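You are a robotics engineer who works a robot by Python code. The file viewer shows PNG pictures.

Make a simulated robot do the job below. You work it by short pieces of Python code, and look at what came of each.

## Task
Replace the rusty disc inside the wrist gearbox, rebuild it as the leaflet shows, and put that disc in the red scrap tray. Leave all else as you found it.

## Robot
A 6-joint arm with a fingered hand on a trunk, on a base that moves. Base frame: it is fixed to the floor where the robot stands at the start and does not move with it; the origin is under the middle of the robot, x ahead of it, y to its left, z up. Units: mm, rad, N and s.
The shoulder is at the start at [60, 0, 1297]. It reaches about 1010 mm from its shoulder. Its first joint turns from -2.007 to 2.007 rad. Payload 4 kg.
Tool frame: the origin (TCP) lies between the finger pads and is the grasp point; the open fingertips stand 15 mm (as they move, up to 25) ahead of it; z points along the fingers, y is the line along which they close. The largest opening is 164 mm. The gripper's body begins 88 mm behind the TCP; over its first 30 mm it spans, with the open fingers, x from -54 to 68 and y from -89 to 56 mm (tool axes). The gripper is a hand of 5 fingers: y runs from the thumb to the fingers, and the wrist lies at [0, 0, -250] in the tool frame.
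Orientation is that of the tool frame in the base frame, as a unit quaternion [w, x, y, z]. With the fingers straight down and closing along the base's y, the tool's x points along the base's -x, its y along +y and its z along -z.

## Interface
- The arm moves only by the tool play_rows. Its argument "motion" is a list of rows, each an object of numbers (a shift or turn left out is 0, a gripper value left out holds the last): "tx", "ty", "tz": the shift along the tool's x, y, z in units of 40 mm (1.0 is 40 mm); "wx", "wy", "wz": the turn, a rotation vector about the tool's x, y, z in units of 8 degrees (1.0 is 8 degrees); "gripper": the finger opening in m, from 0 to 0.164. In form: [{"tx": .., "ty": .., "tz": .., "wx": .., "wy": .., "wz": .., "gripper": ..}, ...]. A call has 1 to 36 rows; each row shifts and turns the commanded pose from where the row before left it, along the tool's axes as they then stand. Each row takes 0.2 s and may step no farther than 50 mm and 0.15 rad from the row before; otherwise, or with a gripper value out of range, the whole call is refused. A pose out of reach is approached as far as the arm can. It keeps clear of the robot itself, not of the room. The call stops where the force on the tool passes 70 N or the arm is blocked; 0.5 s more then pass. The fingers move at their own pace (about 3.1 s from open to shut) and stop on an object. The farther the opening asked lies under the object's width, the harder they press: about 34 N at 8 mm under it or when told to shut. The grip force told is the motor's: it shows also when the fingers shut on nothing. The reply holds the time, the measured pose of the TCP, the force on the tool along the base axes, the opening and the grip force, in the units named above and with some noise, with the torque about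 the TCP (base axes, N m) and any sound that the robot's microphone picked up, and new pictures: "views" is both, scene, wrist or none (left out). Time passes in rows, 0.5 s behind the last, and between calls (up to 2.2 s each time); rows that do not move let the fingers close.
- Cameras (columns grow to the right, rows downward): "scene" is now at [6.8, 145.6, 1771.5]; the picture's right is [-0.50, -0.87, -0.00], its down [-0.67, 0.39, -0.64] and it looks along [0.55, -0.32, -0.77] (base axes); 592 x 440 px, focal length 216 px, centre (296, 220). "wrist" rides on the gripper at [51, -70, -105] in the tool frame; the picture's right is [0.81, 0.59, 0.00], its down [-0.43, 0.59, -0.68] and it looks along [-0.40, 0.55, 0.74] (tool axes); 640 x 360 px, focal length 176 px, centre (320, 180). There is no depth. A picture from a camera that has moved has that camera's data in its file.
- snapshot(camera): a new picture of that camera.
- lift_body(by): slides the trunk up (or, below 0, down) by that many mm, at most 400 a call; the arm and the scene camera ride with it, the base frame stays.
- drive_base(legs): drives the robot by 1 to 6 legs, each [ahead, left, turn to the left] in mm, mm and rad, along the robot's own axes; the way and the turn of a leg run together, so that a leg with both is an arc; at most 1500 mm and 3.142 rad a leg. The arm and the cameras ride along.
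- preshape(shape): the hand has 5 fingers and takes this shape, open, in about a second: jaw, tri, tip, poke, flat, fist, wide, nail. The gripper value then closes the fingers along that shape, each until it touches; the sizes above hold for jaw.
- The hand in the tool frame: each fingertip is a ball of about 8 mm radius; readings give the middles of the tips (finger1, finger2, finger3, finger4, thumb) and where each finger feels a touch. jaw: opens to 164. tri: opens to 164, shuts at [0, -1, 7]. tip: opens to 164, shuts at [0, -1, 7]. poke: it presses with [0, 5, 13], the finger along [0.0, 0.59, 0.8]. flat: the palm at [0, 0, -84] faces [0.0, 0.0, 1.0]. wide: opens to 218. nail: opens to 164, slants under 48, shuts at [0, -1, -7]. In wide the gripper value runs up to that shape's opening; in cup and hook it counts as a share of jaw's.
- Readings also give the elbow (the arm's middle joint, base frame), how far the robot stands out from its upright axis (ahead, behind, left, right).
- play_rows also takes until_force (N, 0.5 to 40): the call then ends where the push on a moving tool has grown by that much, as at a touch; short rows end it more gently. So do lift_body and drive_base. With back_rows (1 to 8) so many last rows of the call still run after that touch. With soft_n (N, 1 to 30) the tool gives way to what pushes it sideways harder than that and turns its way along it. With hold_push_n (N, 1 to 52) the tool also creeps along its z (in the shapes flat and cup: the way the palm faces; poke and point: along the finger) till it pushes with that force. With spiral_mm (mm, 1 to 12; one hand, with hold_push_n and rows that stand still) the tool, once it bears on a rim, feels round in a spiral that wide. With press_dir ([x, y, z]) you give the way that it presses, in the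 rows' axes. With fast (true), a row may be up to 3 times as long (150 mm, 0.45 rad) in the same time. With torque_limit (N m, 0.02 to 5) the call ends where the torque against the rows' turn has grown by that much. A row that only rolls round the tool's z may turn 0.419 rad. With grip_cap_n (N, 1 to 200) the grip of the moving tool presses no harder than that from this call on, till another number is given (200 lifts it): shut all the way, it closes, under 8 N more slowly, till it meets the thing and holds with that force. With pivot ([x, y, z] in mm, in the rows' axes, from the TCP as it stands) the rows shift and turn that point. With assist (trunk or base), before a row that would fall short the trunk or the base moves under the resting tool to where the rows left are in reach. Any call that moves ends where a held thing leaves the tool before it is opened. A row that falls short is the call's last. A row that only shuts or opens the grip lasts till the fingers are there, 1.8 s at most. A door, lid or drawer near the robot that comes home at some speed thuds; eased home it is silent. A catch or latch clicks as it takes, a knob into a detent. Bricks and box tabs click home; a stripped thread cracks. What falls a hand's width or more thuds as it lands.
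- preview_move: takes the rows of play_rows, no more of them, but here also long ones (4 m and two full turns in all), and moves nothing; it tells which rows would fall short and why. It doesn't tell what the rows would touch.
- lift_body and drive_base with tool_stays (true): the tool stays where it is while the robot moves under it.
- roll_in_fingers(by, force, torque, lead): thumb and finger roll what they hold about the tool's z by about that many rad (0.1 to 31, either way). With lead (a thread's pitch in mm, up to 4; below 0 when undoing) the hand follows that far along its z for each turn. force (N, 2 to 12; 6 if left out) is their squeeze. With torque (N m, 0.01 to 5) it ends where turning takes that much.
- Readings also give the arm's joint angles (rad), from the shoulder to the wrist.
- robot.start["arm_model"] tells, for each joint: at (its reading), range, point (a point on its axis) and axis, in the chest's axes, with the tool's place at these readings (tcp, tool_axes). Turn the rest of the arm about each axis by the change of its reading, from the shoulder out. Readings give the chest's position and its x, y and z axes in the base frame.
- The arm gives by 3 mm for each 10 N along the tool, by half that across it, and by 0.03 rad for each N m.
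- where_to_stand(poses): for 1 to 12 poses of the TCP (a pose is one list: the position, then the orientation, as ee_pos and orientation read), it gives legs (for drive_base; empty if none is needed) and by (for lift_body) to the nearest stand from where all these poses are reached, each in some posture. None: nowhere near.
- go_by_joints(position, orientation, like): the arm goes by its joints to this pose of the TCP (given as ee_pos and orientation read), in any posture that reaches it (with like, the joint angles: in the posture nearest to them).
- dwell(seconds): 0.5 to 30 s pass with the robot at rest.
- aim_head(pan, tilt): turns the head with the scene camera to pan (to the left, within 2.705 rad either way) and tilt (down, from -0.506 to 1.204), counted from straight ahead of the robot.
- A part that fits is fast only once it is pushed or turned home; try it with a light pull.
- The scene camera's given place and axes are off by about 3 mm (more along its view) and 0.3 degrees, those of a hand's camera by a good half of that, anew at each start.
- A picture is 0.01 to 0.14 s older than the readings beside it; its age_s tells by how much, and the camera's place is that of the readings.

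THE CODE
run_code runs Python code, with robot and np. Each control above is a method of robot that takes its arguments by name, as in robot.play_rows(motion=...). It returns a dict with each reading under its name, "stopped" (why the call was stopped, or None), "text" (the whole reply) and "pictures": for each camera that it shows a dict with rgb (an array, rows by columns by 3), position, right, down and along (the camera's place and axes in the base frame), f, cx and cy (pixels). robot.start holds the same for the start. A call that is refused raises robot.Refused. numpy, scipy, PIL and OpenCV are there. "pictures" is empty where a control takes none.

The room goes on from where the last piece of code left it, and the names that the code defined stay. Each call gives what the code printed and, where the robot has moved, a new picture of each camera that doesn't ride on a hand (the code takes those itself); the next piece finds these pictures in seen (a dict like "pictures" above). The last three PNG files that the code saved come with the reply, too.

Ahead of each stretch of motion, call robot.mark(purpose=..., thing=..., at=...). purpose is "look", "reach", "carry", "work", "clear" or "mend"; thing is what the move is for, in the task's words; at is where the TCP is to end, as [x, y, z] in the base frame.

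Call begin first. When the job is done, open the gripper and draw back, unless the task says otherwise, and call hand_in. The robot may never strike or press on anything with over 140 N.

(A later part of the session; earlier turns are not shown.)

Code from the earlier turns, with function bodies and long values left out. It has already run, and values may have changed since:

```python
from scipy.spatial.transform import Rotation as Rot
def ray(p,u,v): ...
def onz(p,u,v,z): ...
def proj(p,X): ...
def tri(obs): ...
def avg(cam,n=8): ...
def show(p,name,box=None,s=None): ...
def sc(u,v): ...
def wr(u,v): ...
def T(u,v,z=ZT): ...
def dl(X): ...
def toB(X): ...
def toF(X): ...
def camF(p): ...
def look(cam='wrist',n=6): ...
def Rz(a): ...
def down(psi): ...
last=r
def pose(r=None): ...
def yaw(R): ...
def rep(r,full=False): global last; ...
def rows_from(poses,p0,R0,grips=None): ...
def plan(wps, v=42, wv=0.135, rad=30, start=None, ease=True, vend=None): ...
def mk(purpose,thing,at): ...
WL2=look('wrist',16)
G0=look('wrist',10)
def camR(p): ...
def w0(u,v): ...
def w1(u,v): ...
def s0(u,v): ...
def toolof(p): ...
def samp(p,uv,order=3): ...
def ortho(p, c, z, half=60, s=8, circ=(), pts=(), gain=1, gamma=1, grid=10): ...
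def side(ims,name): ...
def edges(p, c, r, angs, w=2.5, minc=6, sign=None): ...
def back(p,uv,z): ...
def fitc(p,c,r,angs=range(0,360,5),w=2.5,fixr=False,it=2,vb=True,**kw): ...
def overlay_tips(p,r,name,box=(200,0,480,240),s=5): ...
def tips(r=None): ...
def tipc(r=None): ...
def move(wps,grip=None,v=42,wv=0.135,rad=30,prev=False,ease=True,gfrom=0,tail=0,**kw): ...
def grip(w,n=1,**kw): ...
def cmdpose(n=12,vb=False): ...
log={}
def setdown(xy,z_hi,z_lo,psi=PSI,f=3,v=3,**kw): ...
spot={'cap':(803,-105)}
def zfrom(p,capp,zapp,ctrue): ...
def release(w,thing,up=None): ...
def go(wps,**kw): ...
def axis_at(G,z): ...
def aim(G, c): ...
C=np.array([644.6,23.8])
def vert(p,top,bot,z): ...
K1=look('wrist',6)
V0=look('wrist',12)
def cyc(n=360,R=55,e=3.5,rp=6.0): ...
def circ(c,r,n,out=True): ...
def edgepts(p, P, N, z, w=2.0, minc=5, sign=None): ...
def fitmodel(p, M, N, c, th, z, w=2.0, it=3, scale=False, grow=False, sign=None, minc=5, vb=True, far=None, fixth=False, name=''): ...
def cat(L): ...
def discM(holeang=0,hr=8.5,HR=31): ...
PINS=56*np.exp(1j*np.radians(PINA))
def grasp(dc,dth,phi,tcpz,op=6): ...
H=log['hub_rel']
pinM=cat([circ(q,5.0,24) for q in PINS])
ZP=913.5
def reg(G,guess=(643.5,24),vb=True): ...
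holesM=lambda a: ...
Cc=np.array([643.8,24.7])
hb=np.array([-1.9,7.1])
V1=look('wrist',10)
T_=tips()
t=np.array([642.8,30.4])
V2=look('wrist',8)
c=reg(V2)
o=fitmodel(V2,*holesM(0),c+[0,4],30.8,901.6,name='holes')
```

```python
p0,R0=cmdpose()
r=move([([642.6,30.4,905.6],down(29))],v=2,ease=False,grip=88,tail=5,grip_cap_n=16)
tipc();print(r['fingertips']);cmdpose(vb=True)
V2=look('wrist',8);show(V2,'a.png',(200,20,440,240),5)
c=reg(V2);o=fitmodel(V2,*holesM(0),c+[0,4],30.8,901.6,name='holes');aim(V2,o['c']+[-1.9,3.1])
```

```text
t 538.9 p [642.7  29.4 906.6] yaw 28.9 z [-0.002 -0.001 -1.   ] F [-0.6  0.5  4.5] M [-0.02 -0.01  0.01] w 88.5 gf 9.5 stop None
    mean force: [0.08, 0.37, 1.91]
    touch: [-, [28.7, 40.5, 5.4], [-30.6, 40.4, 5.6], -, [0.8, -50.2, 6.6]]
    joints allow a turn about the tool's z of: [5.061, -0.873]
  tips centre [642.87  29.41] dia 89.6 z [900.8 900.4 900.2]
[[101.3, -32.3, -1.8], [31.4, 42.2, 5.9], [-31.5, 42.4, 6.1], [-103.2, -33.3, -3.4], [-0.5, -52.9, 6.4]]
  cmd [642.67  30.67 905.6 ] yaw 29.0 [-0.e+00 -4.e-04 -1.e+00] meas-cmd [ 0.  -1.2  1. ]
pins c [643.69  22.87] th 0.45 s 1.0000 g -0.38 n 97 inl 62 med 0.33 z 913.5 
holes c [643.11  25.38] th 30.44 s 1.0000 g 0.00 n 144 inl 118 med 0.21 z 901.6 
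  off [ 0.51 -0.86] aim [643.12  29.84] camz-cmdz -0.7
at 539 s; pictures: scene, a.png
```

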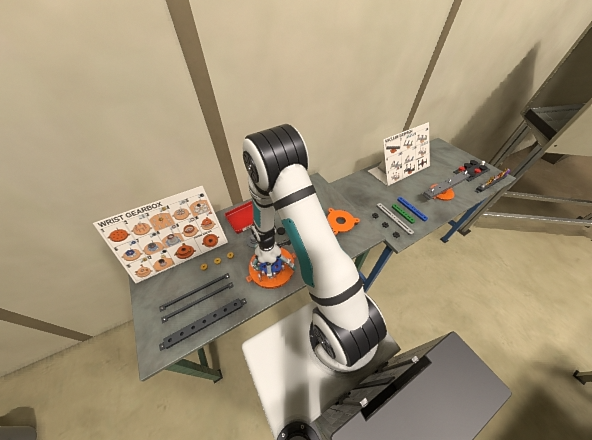

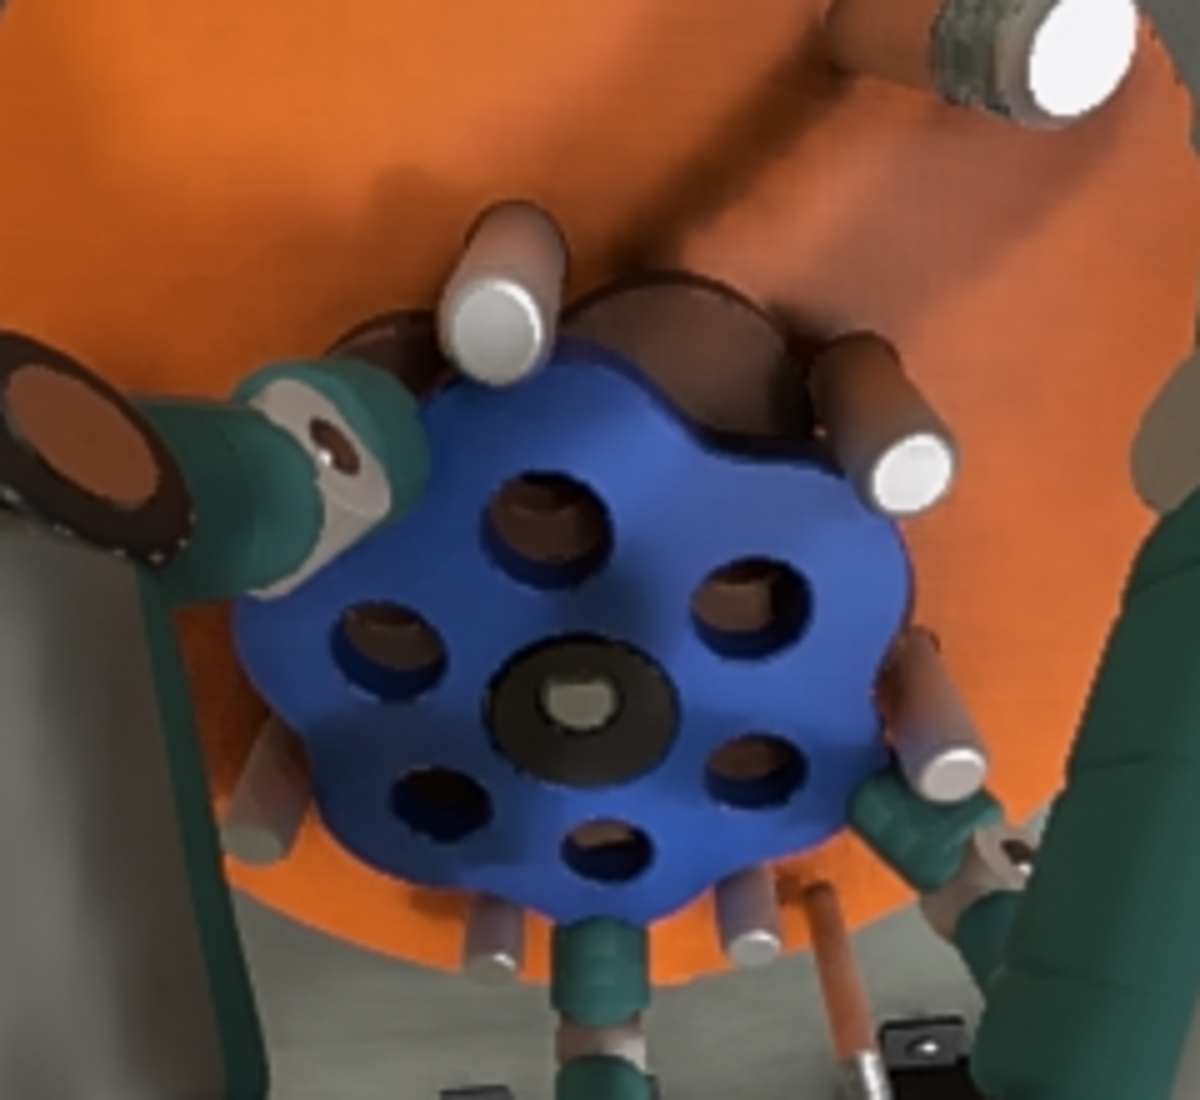

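```python
r=grip(80,2,grip_cap_n=16)
V2=look('wrist',8);log['blue_grip']=(pose(),cmdpose(),last['fingertips'],V2)
mk('work','blue disc',[642.8,30.3,933])
r=move([([642.8,30.3,918],down(29))],v=2.5,until_force=14,tail=2)
V3=look('wrist',8);show(V3,'b.png',(200,20,440,240),5);tipc()
c=reg(V3);o=fitmodel(V3,*holesM(0),c+[0,3],30.8,pose()[0][2]-4.5,name='holes',scale=True)
```

```text
t 539.8 p [642.8  29.4 906.7] yaw 29.1 z [ 0.  0. -1.] F [-0.2  0.9  3.1] M [ 0.03 -0.01 -0.01] w 88.2 gf 16.0 stop None
    mean force: [-0.18, 0.78, 3.19]
    touch: [-, [28.5, 39.8, 6.5], [-30.1, 40.8, 6.3], -, [-0.5, -48.7, 6.2]]
    joints allow a turn about the tool's z of: [5.061, -0.873]
  tips centre [644.06  30.26] dia 87.0 z [901.4 900.2 899.8]
t 541.2 p [641.7  31.3 916.3] yaw 28.8 z [-0.004  0.003 -1.   ] F [-0.9  0.8  3.3] M [0.29 0.07 0.02] w 82.3 gf 14.3 stop stopped in row 4: the force on the tool changed by as much as was asked; the commanded pose now lies on the row's line, as far along as the tool got
    touch: [-, [28.6, 40.2, 15.2], [-29.3, 39.6, 14.1], -, [1.9, -50.9, 15.9]]
    joints allow a turn about the tool's z of: [5.061, -0.873]
    stopped in row 4: the force on the tool changed by as much as was asked; the commanded pose now lies on the row's line, as far along as the tool got
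  tips centre [641.55  32.31] dia 81.1 z [911.1 910.6 909.7]
pins c [643.52  23.02] th 0.13 s 1.0000 g -0.60 n 95 inl 57 med 0.34 z 913.5 
holes c [643.42  27.74] th 30.36 s 1.0404 g 0.00 n 111 inl 40 med 0.76 z 911.8 z_scale 916.0
at 541 s; pictures: scene, b.png
```

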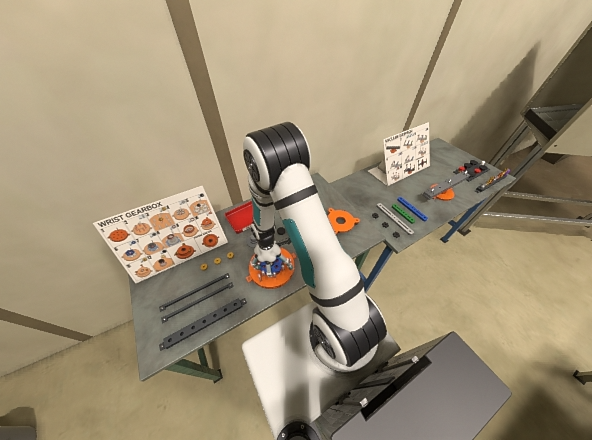

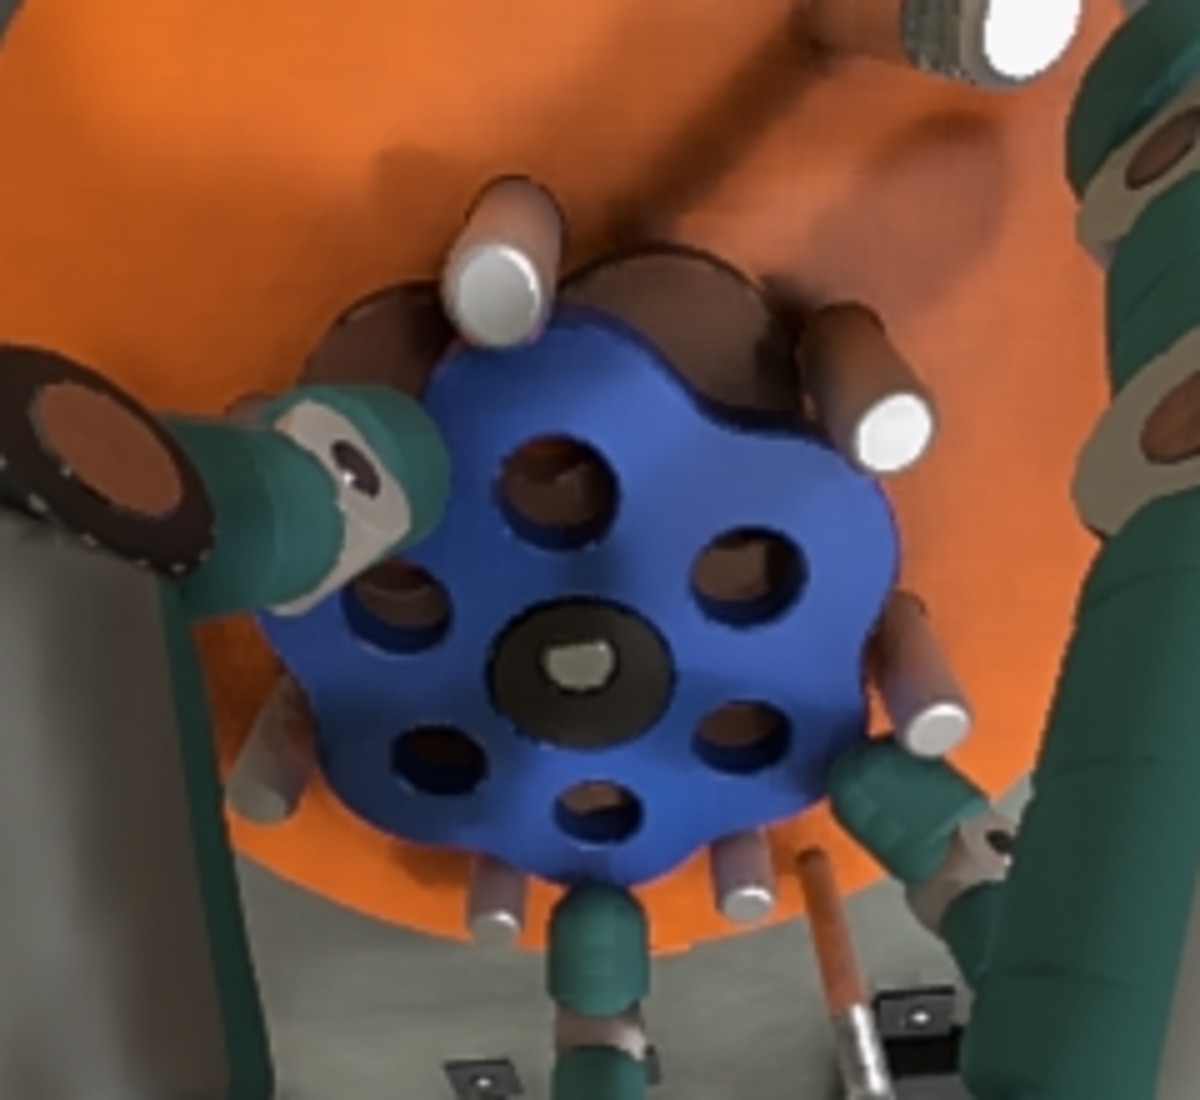

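```python
cmdpose(vb=True)
def tilt(psi,a): return down(psi)@Rot.from_euler('x',a,degrees=True).as_matrix()
RB=tilt(29,2.5)
mk('mend','blue disc',[642.9,29.8,903.5])
move([([642.7,30.0,917.5],RB)],v=4,grip=103,tail=4)
tipc()
V2=look('wrist',8)
c=reg(V2);o=fitmodel(V2,*holesM(0),c+[0,3],30.8,901.6,name='holes');t=aim(V2,o['c']+[-1.9,3.1])
r=move([([*t,900],RB)],v=2,ease=False,until_force=6)
tipc();cmdpose(vb=True);print(r['fingertips'])
V2=look('wrist',8);show(V2,'a.png',(200,20,440,240),5)
c=reg(V2);o=fitmodel(V2,*holesM(0),c+[0,3],30.8,901.6,name='holes');t=aim(V2,o['c']+[-1.9,3.1])
```

```text
cmd [643.28  29.99 913.38] yaw 29.0 [ 7.e-04 -0.e+00 -1.e+00] meas-cmd [-1.6  1.3  2.9]
t 542.8 p [643.   30.3 917.8] yaw 29.1 z [ 0.021 -0.034 -0.999] F [-0.2 -0.7 -1.1] M [ 0.   -0.01  0.  ] w 102.9 gf 0.0 stop None
    mean force: [-0.36, -0.18, 0.0]
    joints allow a turn about the tool's z of: [4.887, -1.047]
  tips centre [642.38  29.7 ] dia 102.2 z [908.  909.9 914.1]
pins c [643.71  23.3 ] th 0.22 s 1.0000 g -0.33 n 91 inl 64 med 0.26 z 913.5 
holes c [643.8   26.14] th 27.99 s 1.0000 g 0.00 n 144 inl 106 med 0.30 z 901.6 
  off [ 0.28 -0.61] aim [642.7   29.76] camz-cmdz 0.0
t 545.1 p [643.7  29.8 901.7] yaw 28.9 z [ 0.023 -0.044 -0.999] F [-1.  -0.2  5.3] M [-0.28 -0.12 -0.06] w 103.2 gf 0.0 stop None
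    touch: [-, -, -, -, [0.0, -58.6, 12.4]]
    joints allow a turn about the tool's z of: [4.887, -1.222]
  tips centre [643.12  29.18] dia 102.1 z [891.5 893.2 898.6]
  cmd [642.81  29.63 899.84] yaw 29.0 [ 0.0213 -0.0378 -0.9991] meas-cmd [0.9 0.2 1.9]
[[111.1, -36.1, -9.2], [35.3, 48.1, 7.8], [-34.8, 47.2, 6.1], [-113.2, -37.4, -10.8], [-0.5, -59.1, 6.1]]
pins c [644.58  23.43] th 0.07 s 1.0000 g 0.17 n 99 inl 66 med 0.38 z 913.5 
holes c [644.35  26.71] th 28.16 s 1.0000 g 0.00 n 144 inl 110 med 0.23 z 901.6 
  off [-0.19 -0.27] aim [642.59  29.37] camz-cmdz 0.7
at 545 s; pictures: scene, a.png
```

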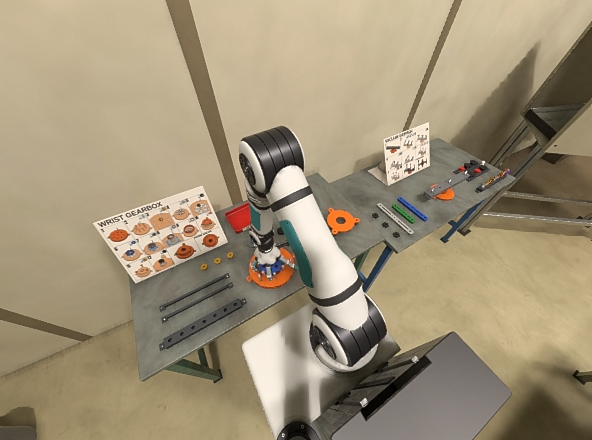

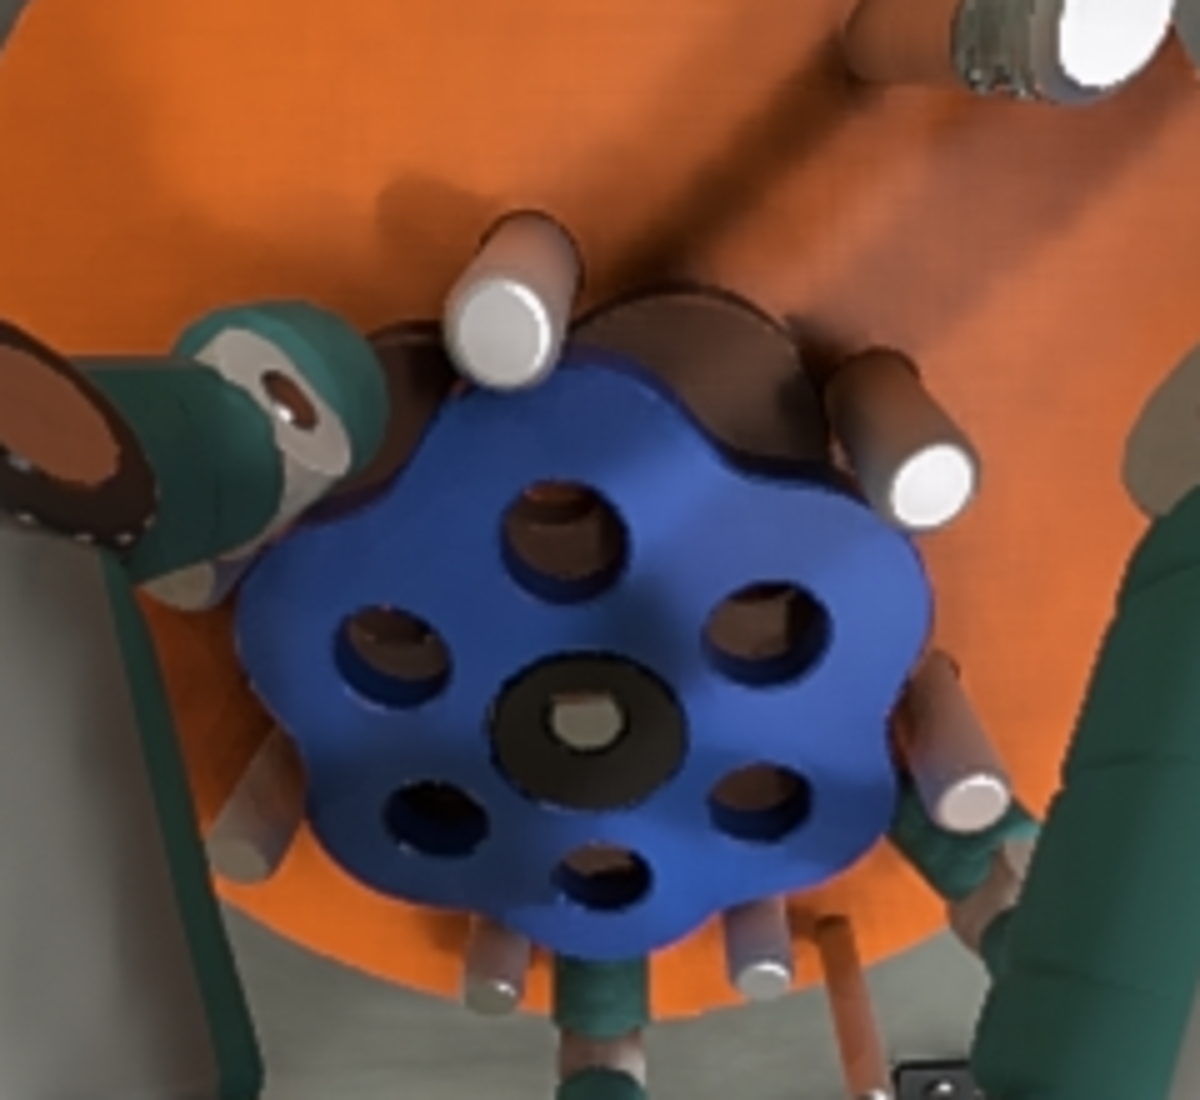

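```python
RB=tilt(28,1.3)
r=move([([642.7,29.5,901.2],RB)],v=2,ease=False,grip=80,tail=6,grip_cap_n=16)
tipc();print(r['fingertips']);cmdpose(vb=True)
V2=look('wrist',8);show(V2,'a.png',(200,20,440,240),5)
c=reg(V2);o=fitmodel(V2,*holesM(0),c+[0,3],28,901.6,name='holes',scale=True);aim(V2,o['c']+[-1.9,3.1])
```

```text
t 546.9 p [643.3  30.1 903.3] yaw 27.8 z [ 0.014 -0.022 -1.   ] F [ 3.8  0.7 -0.2] M [0.02 0.07 0.02] w 87.7 gf 16.1 stop None
    mean force: [-0.07, 0.99, 8.48]
    touch: [-, [31.6, 42.2, 6.0], [-30.6, 40.3, 5.6], -, [-0.1, -47.0, 5.3]]
    joints allow a turn about the tool's z of: [4.887, -1.047]
  tips centre [641.3   31.74] dia 86.8 z [896.2 896.2 900.7]
[[97.6, -32.1, 1.4], [32.3, 43.3, 5.9], [-33.0, 41.1, 6.1], [-92.7, -30.3, 2.8], [-0.3, -48.9, 3.9]]
  cmd [642.7   28.94 900.52] yaw 28.0 [ 0.0097 -0.0204 -0.9997] meas-cmd [0.6 1.1 2.8]
pins c [643.62  22.2 ] th 0.31 s 1.0000 g -0.28 n 99 inl 54 med 0.42 z 913.5 
holes c [642.05  25.41] th 28.79 s 0.9961 g 0.00 n 144 inl 113 med 0.24 z 901.6 z_scale 901.2
  off [-2.08 -0.95] aim [640.57  28.  ] camz-cmdz 2.4
at 547 s; pictures: scene, a.png
```

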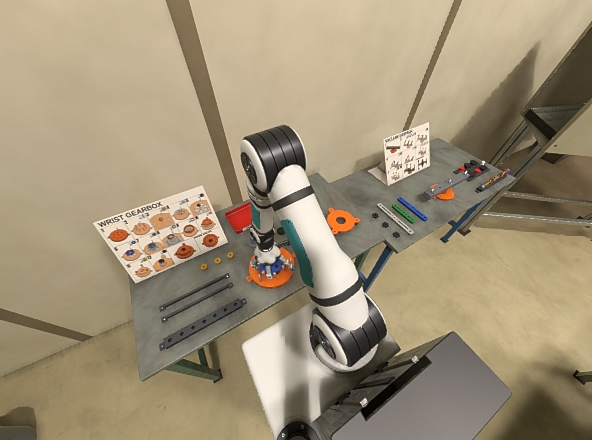

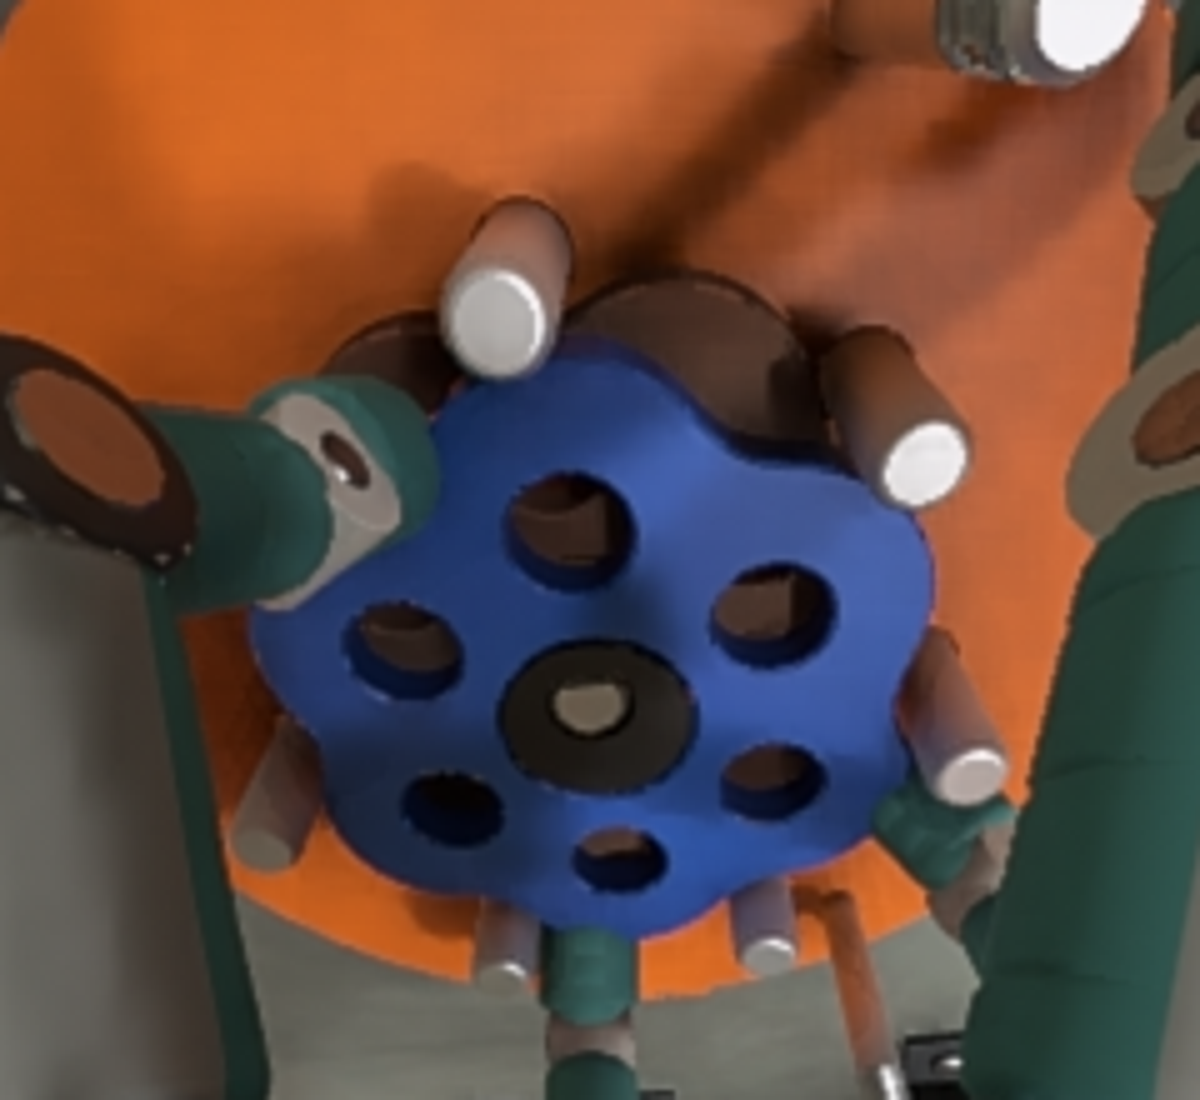

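```python
mk('work','blue disc',[642.7,29.3,933])
r=move([([642.5,29.3,905.5],RB)],v=1.0,ease=False,tail=3,until_force=18)
tipc();print(r['fingertips'])
V3=look('wrist',8);show(V3,'a.png',(200,20,440,240),5)
c=reg(V3);o=fitmodel(V3,*holesM(0),c+[-1,3],28.8,pose()[0][2]-1.7,name='holes',scale=True)
```

```text
t 549.4 p [643.4  30.2 906.2] yaw 27.9 z [ 0.014 -0.022 -1.   ] F [ 4.3  2.1 -4.9] M [-0.02 -0.01  0.01] w 87.2 gf 16.5 stop None
    mean force: [3.64, 0.35, -4.11]
    touch: [-, [31.8, 41.1, 6.2], [-31.1, 39.4, 6.0], -, [-0.9, -48.1, 5.6]]
    joints allow a turn about the tool's z of: [4.887, -1.047]
  tips centre [641.58  31.  ] dia 86.8 z [897.9 898.9 901.9]
[[89.5, -29.7, 5.6], [32.3, 42.7, 7.1], [-32.4, 40.5, 6.3], [-89.0, -29.8, 4.7], [-0.3, -49.7, 5.6]]
pins c [643.64  23.66] th 0.28 s 1.0000 g 0.06 n 99 inl 68 med 0.31 z 913.5 
holes c [641.88  25.2 ] th 28.79 s 0.9827 g 0.00 n 144 inl 119 med 0.18 z 904.5 z_scale 902.6
at 549 s; pictures: scene, a.png
```

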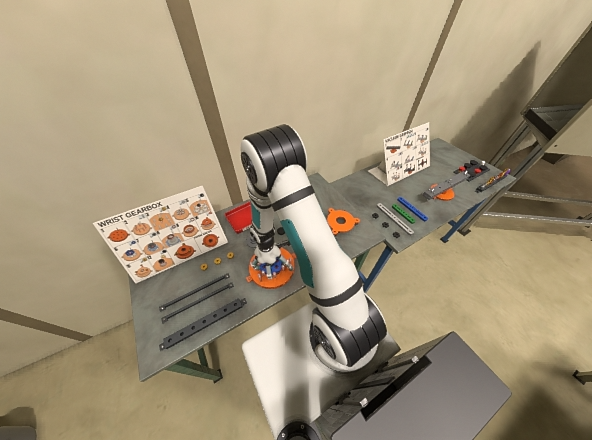

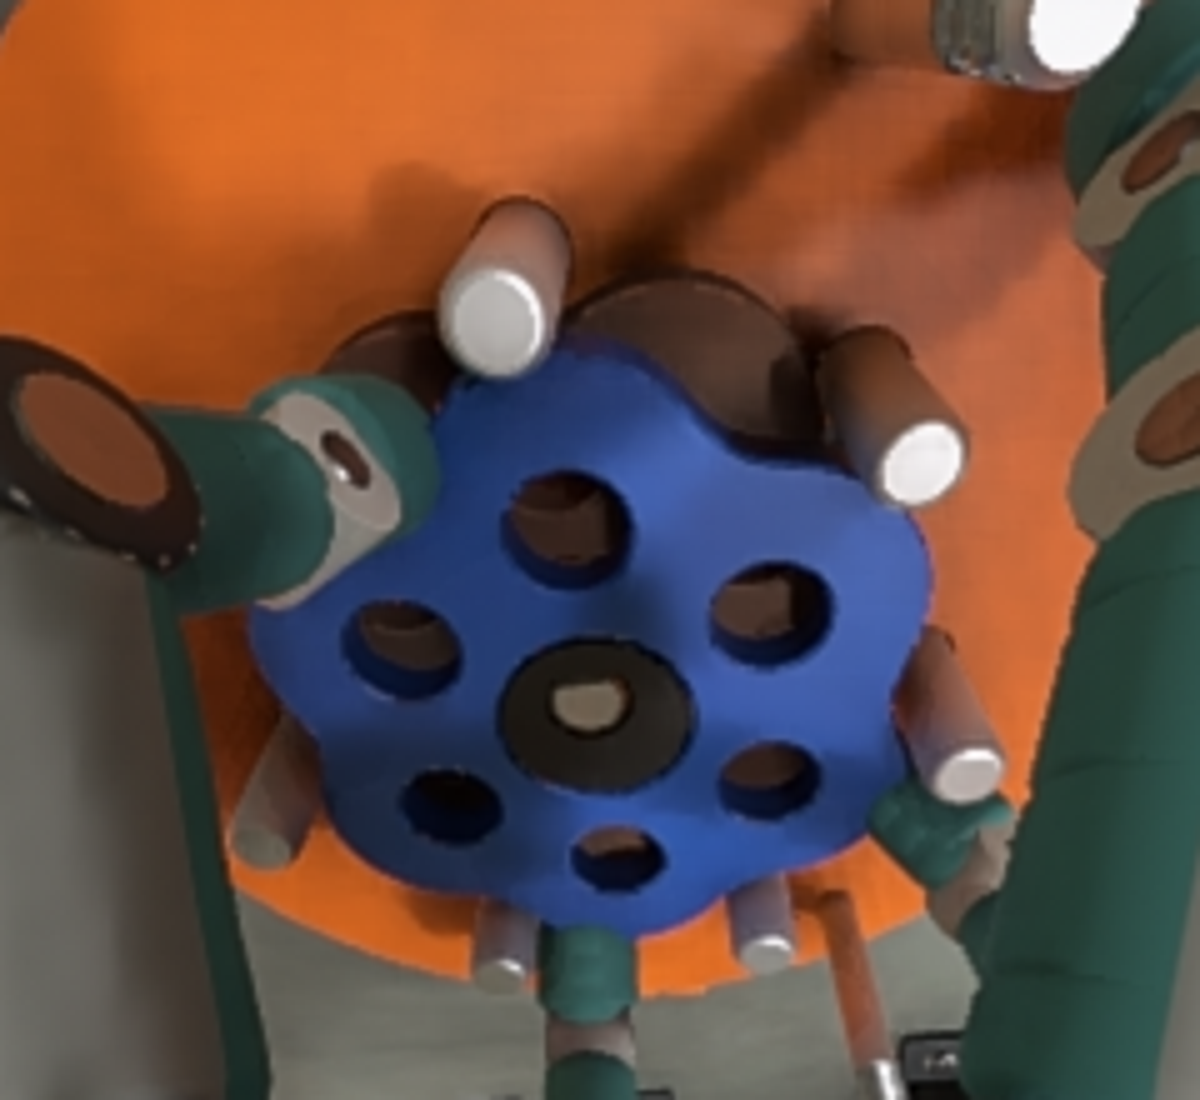

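```python
r=move([([643.5,29.5,910],RB)],v=1.0,ease=False,tail=3,until_force=12)
tipc();print(r['fingertips'])
V4=look('wrist',8);show(V4,'a.png',(200,20,440,240),5)
c=reg(V4);o=fitmodel(V4,*holesM(0),c+[-1,3],28.8,pose()[0][2]-4.5,name='holes',scale=True)
```

```text
t 551.4 p [643.1  29.2 909. ] yaw 27.9 z [ 0.014 -0.022 -1.   ] F [ 3.2  2.2 -5.1] M [0.04 0.01 0.03] w 86.9 gf 15.9 stop None
    mean force: [4.29, 1.84, -5.69]
    touch: [-, [31.0, 40.5, 6.6], [-32.0, 39.1, 6.4], -, [-0.6, -48.1, 5.7]]
    joints allow a turn about the tool's z of: [4.887, -1.047]
  tips centre [641.16  30.12] dia 86.6 z [900.7 901.7 904.9]
[[89.5, -29.7, 5.6], [32.3, 42.7, 7.1], [-32.4, 40.5, 6.3], [-89.0, -29.8, 4.7], [0.7, -49.5, 5.4]]
pins c [644.42  23.14] th 0.35 s 1.0000 g -0.47 n 96 inl 71 med 0.26 z 913.5 
holes c [643.42  25.92] th 28.82 s 1.0064 g 0.00 n 144 inl 118 med 0.20 z 904.5 z_scale 905.2
at 551 s; pictures: scene, a.png
```

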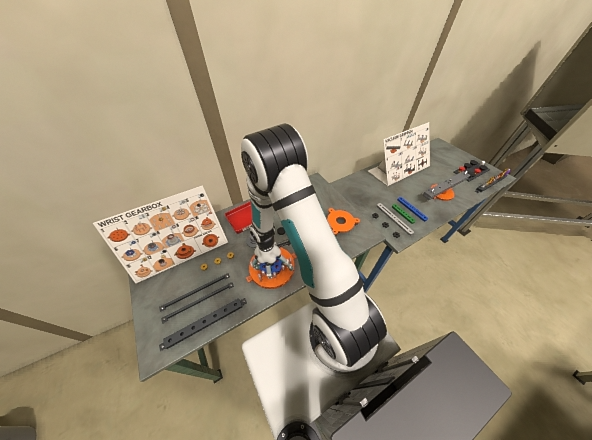

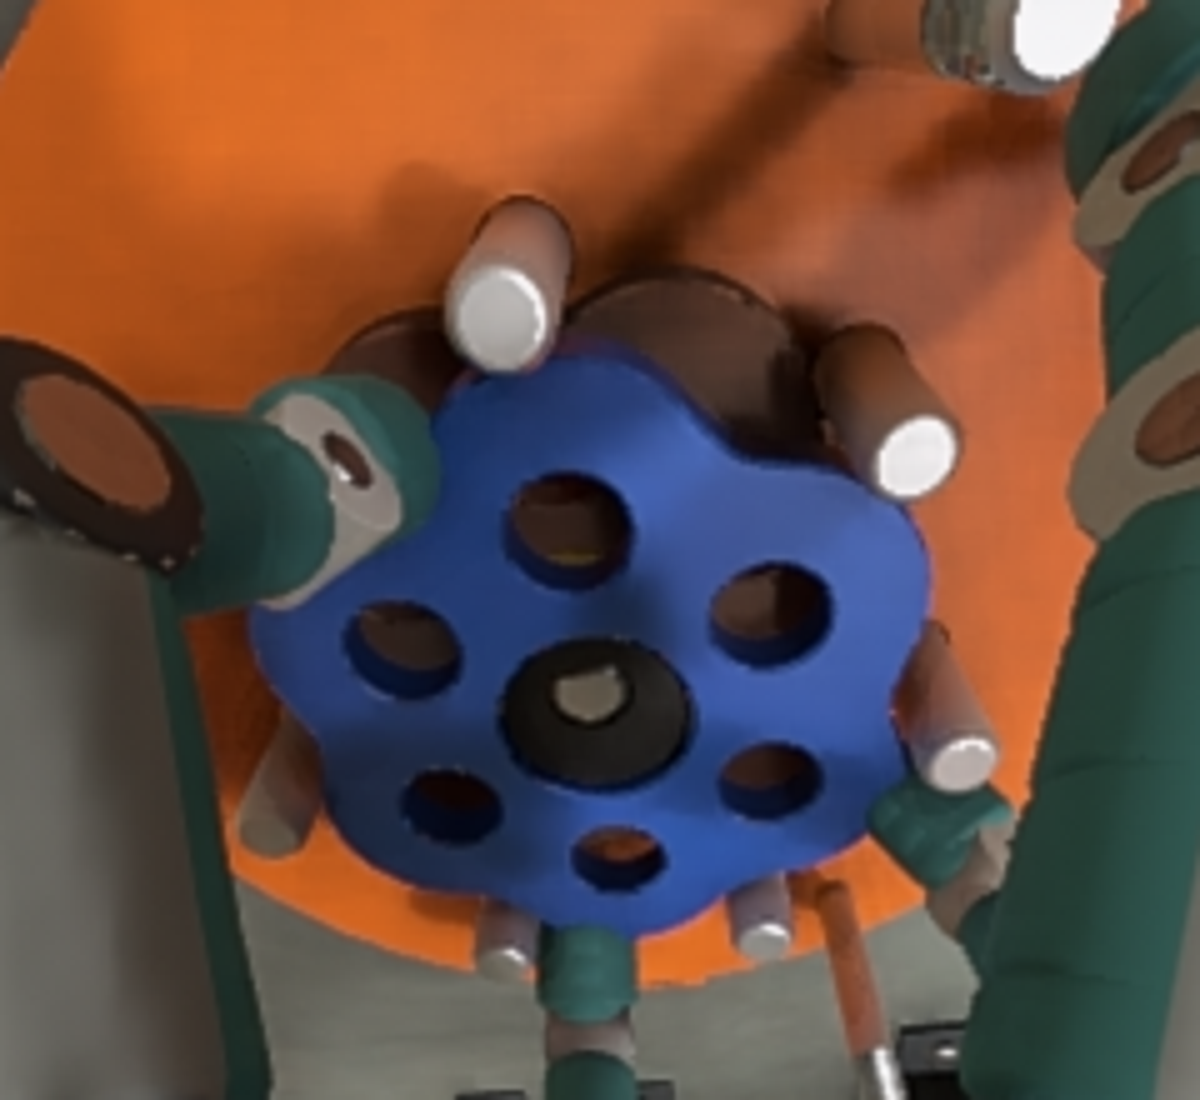

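```python
log['blue_grip']=(pose(),cmdpose(),last['fingertips'],V4)
r=move([([644.8,30.1,912],RB),([644.9,30.2,934],RB)],v=2.0,rad=1,ease=False,tail=2,until_force=8)
tipc();print(r['fingertips'])
V5=look('wrist',8);show(V5,'a.png',(200,20,440,240),5)
c=reg(V5);o=fitmodel(V5,*holesM(0),c+[-1,3],28.8,pose()[0][2]-4.5,name='holes',scale=True)
side([ortho(V2,C,902,20,12,gamma=.6,grid=5),ortho(V3,C,902,20,12,gamma=.6,grid=5),ortho(V4,C,902,20,12,gamma=.6,grid=5)],'b.png')
```

```text
t 554.5 p [643.8  29.2 931.7] yaw 27.9 z [ 0.013 -0.023 -1.   ] F [ 0.2 -0.1 -4.4] M [ 0.04 -0.03  0.01] w 86.9 gf 16.6 stop None
    mean force: [0.49, 0.04, -4.44]
    touch: [-, [32.4, 41.0, 6.9], [-31.8, 38.6, 5.5], -, [0.6, -48.1, 6.1]]
    joints allow a turn about the tool's z of: [4.887, -1.047]
  tips centre [642.33  30.15] dia 86.7 z [923.2 925.1 927. ]
[[89.5, -29.7, 5.6], [32.9, 41.9, 7.4], [-32.4, 40.8, 5.6], [-89.0, -29.8, 4.7], [0.1, -49.7, 6.0]]
pins c [643.21  23.73] th 0.28 s 1.0000 g -0.38 n 75 inl 41 med 0.37 z 913.5 
holes c [642.02  27.36] th 29.20 s 1.0188 g 0.00 n 144 inl 102 med 0.24 z 927.2 z_scale 929.3
at 555 s; pictures: scene, a.png, b.png
```

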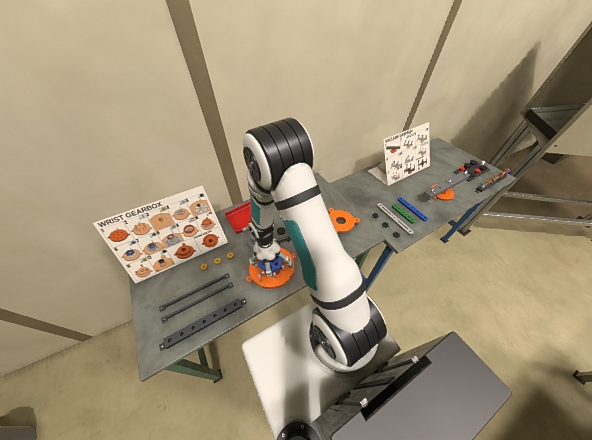

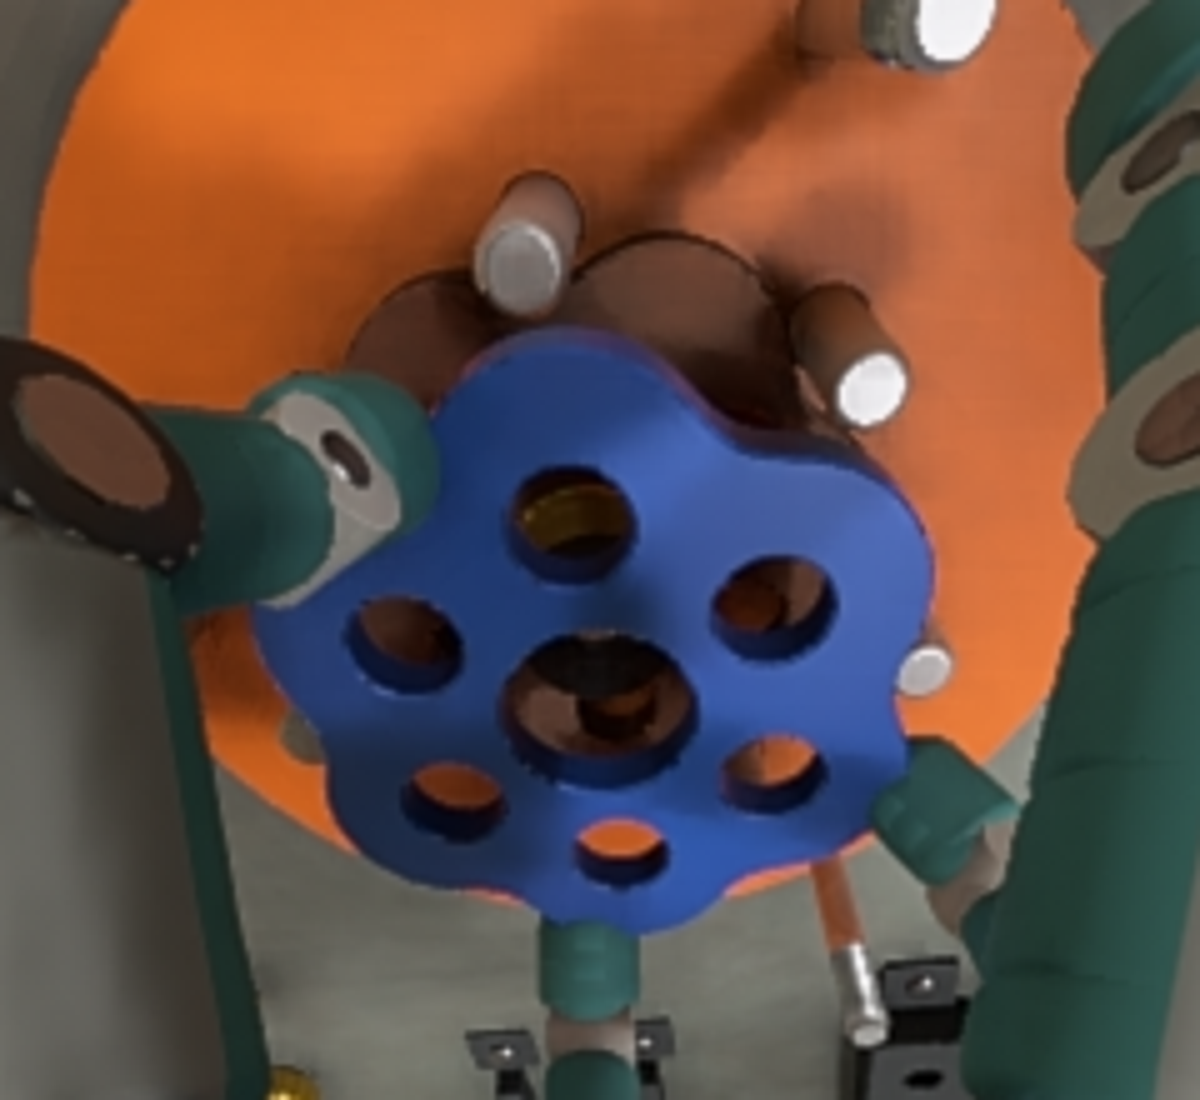

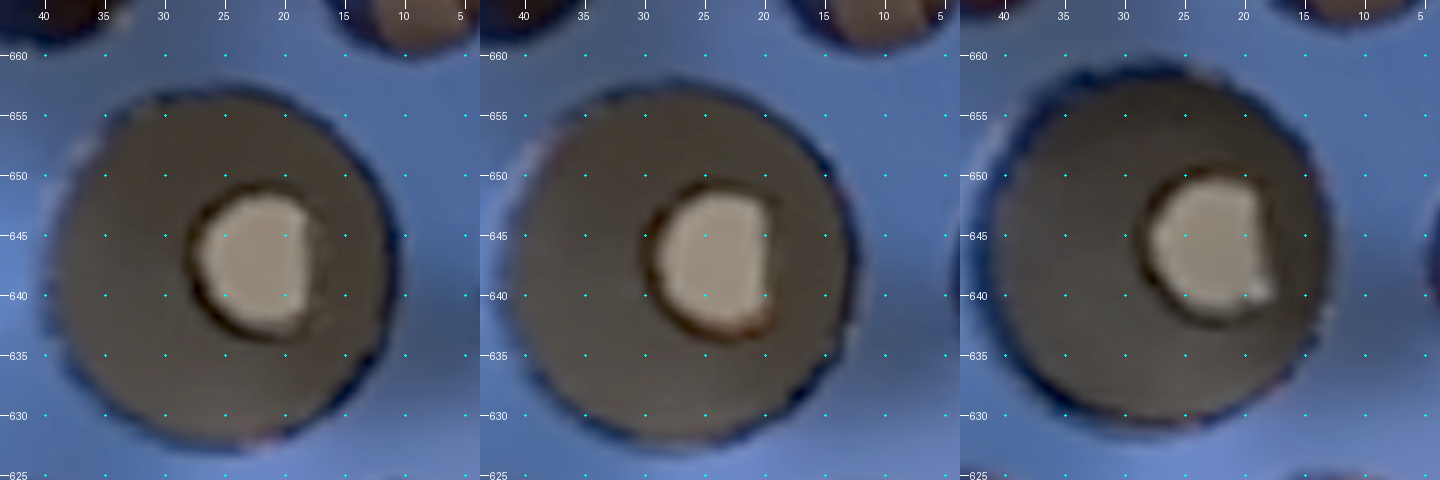

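```python
side([ortho(G0,(660,330),872,150,2.4),ortho(log['nutL_rel'],(660,330),872,150,2.4)],'a.png')
side([ortho(log['blue0'],(660,330),872,150,2.4),ortho(WL2,(660,330),872,150,2.4)],'b.png')
```

```text
at 555 s; pictures: a.png, b.png
```

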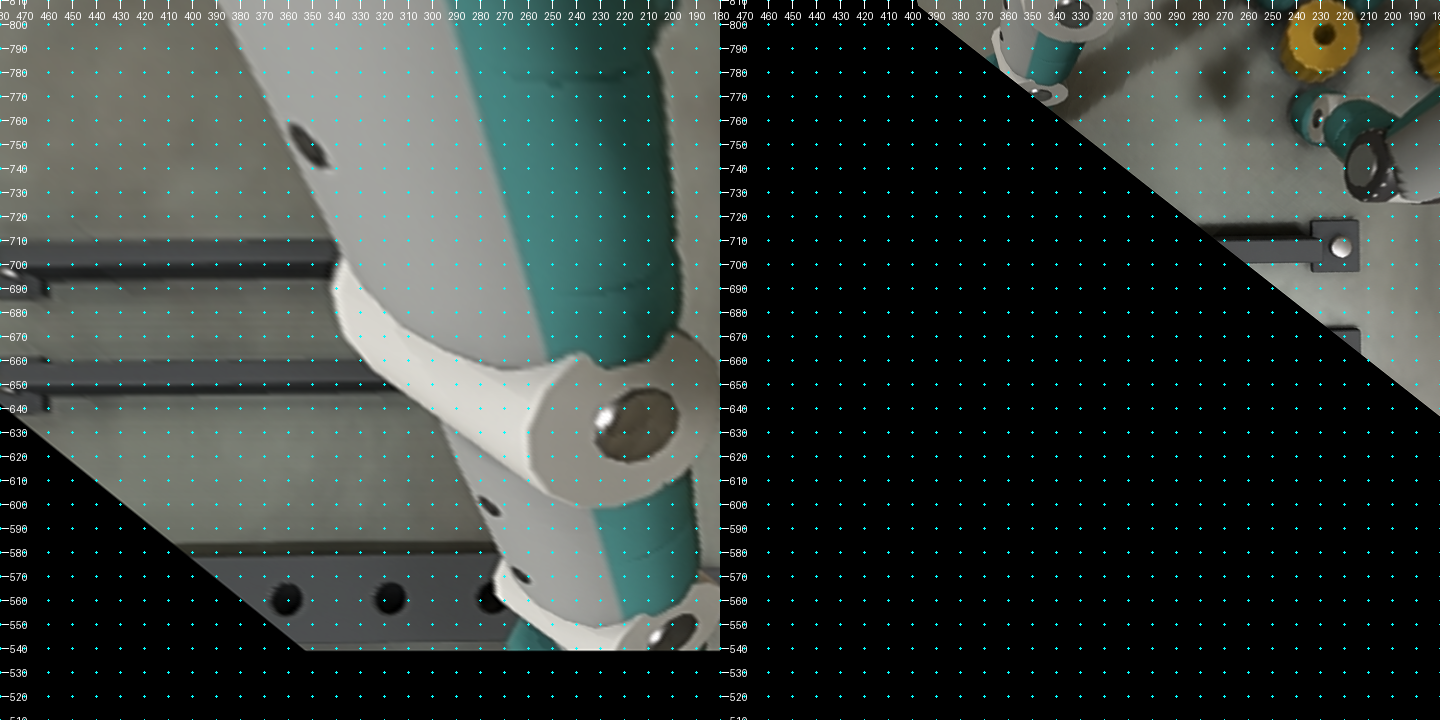

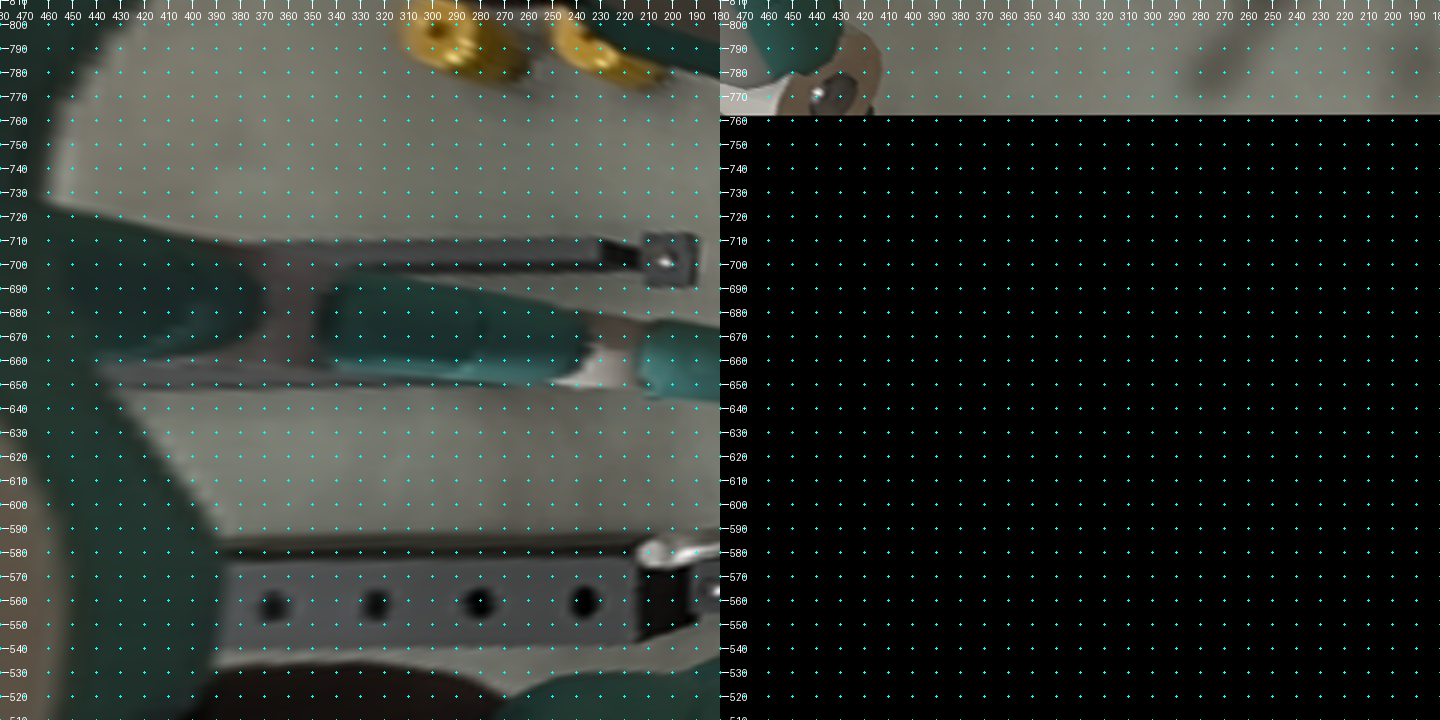

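```python
spot['blue']=(679,297)
RB2=tilt(90,1.3)
mk('carry','blue disc',[*spot['blue'],886])
move([([644.9,30.2,978],RB),([*spot['blue'],965],tilt(86,1.3)),([*spot['blue'],897],RB2)],v=26,wv=0.11,rad=25)
K0=look('wrist',6);show(K0,'a.png',s=2)
assert last['finger_force']>10
r=move([([*spot['blue'],878],RB2)],v=2,ease=False,until_force=5.5)
tipc();log['blue_set']=(pose(),cmdpose(vb=True),last['fingertips'])
K1=look('wrist',6);show(K1,'b.png',s=2)
```

```text
t 557.7 p [674.6 276.1 967.2] yaw 81.8 z [ 0.023 -0.01  -1.   ] F [-1.   0.1 -0.4] M [0.03 0.01 0.02] w 80.1 gf 0.0 stop stopped in row 14: the held thing left the tool; the commanded pose is now the measured one
    joints allow a turn about the tool's z of: [5.411, -0.524]
    stopped in row 14: the held thing left the tool; the commanded pose is now the measured one
Traceback (most recent call last):
  File "code70", line 7, in <module>
    assert last['finger_force']>10
           ^^^^^^^^^^^^^^^^^^^^^^^
AssertionError
at 558 s; pictures: scene, a.png
```

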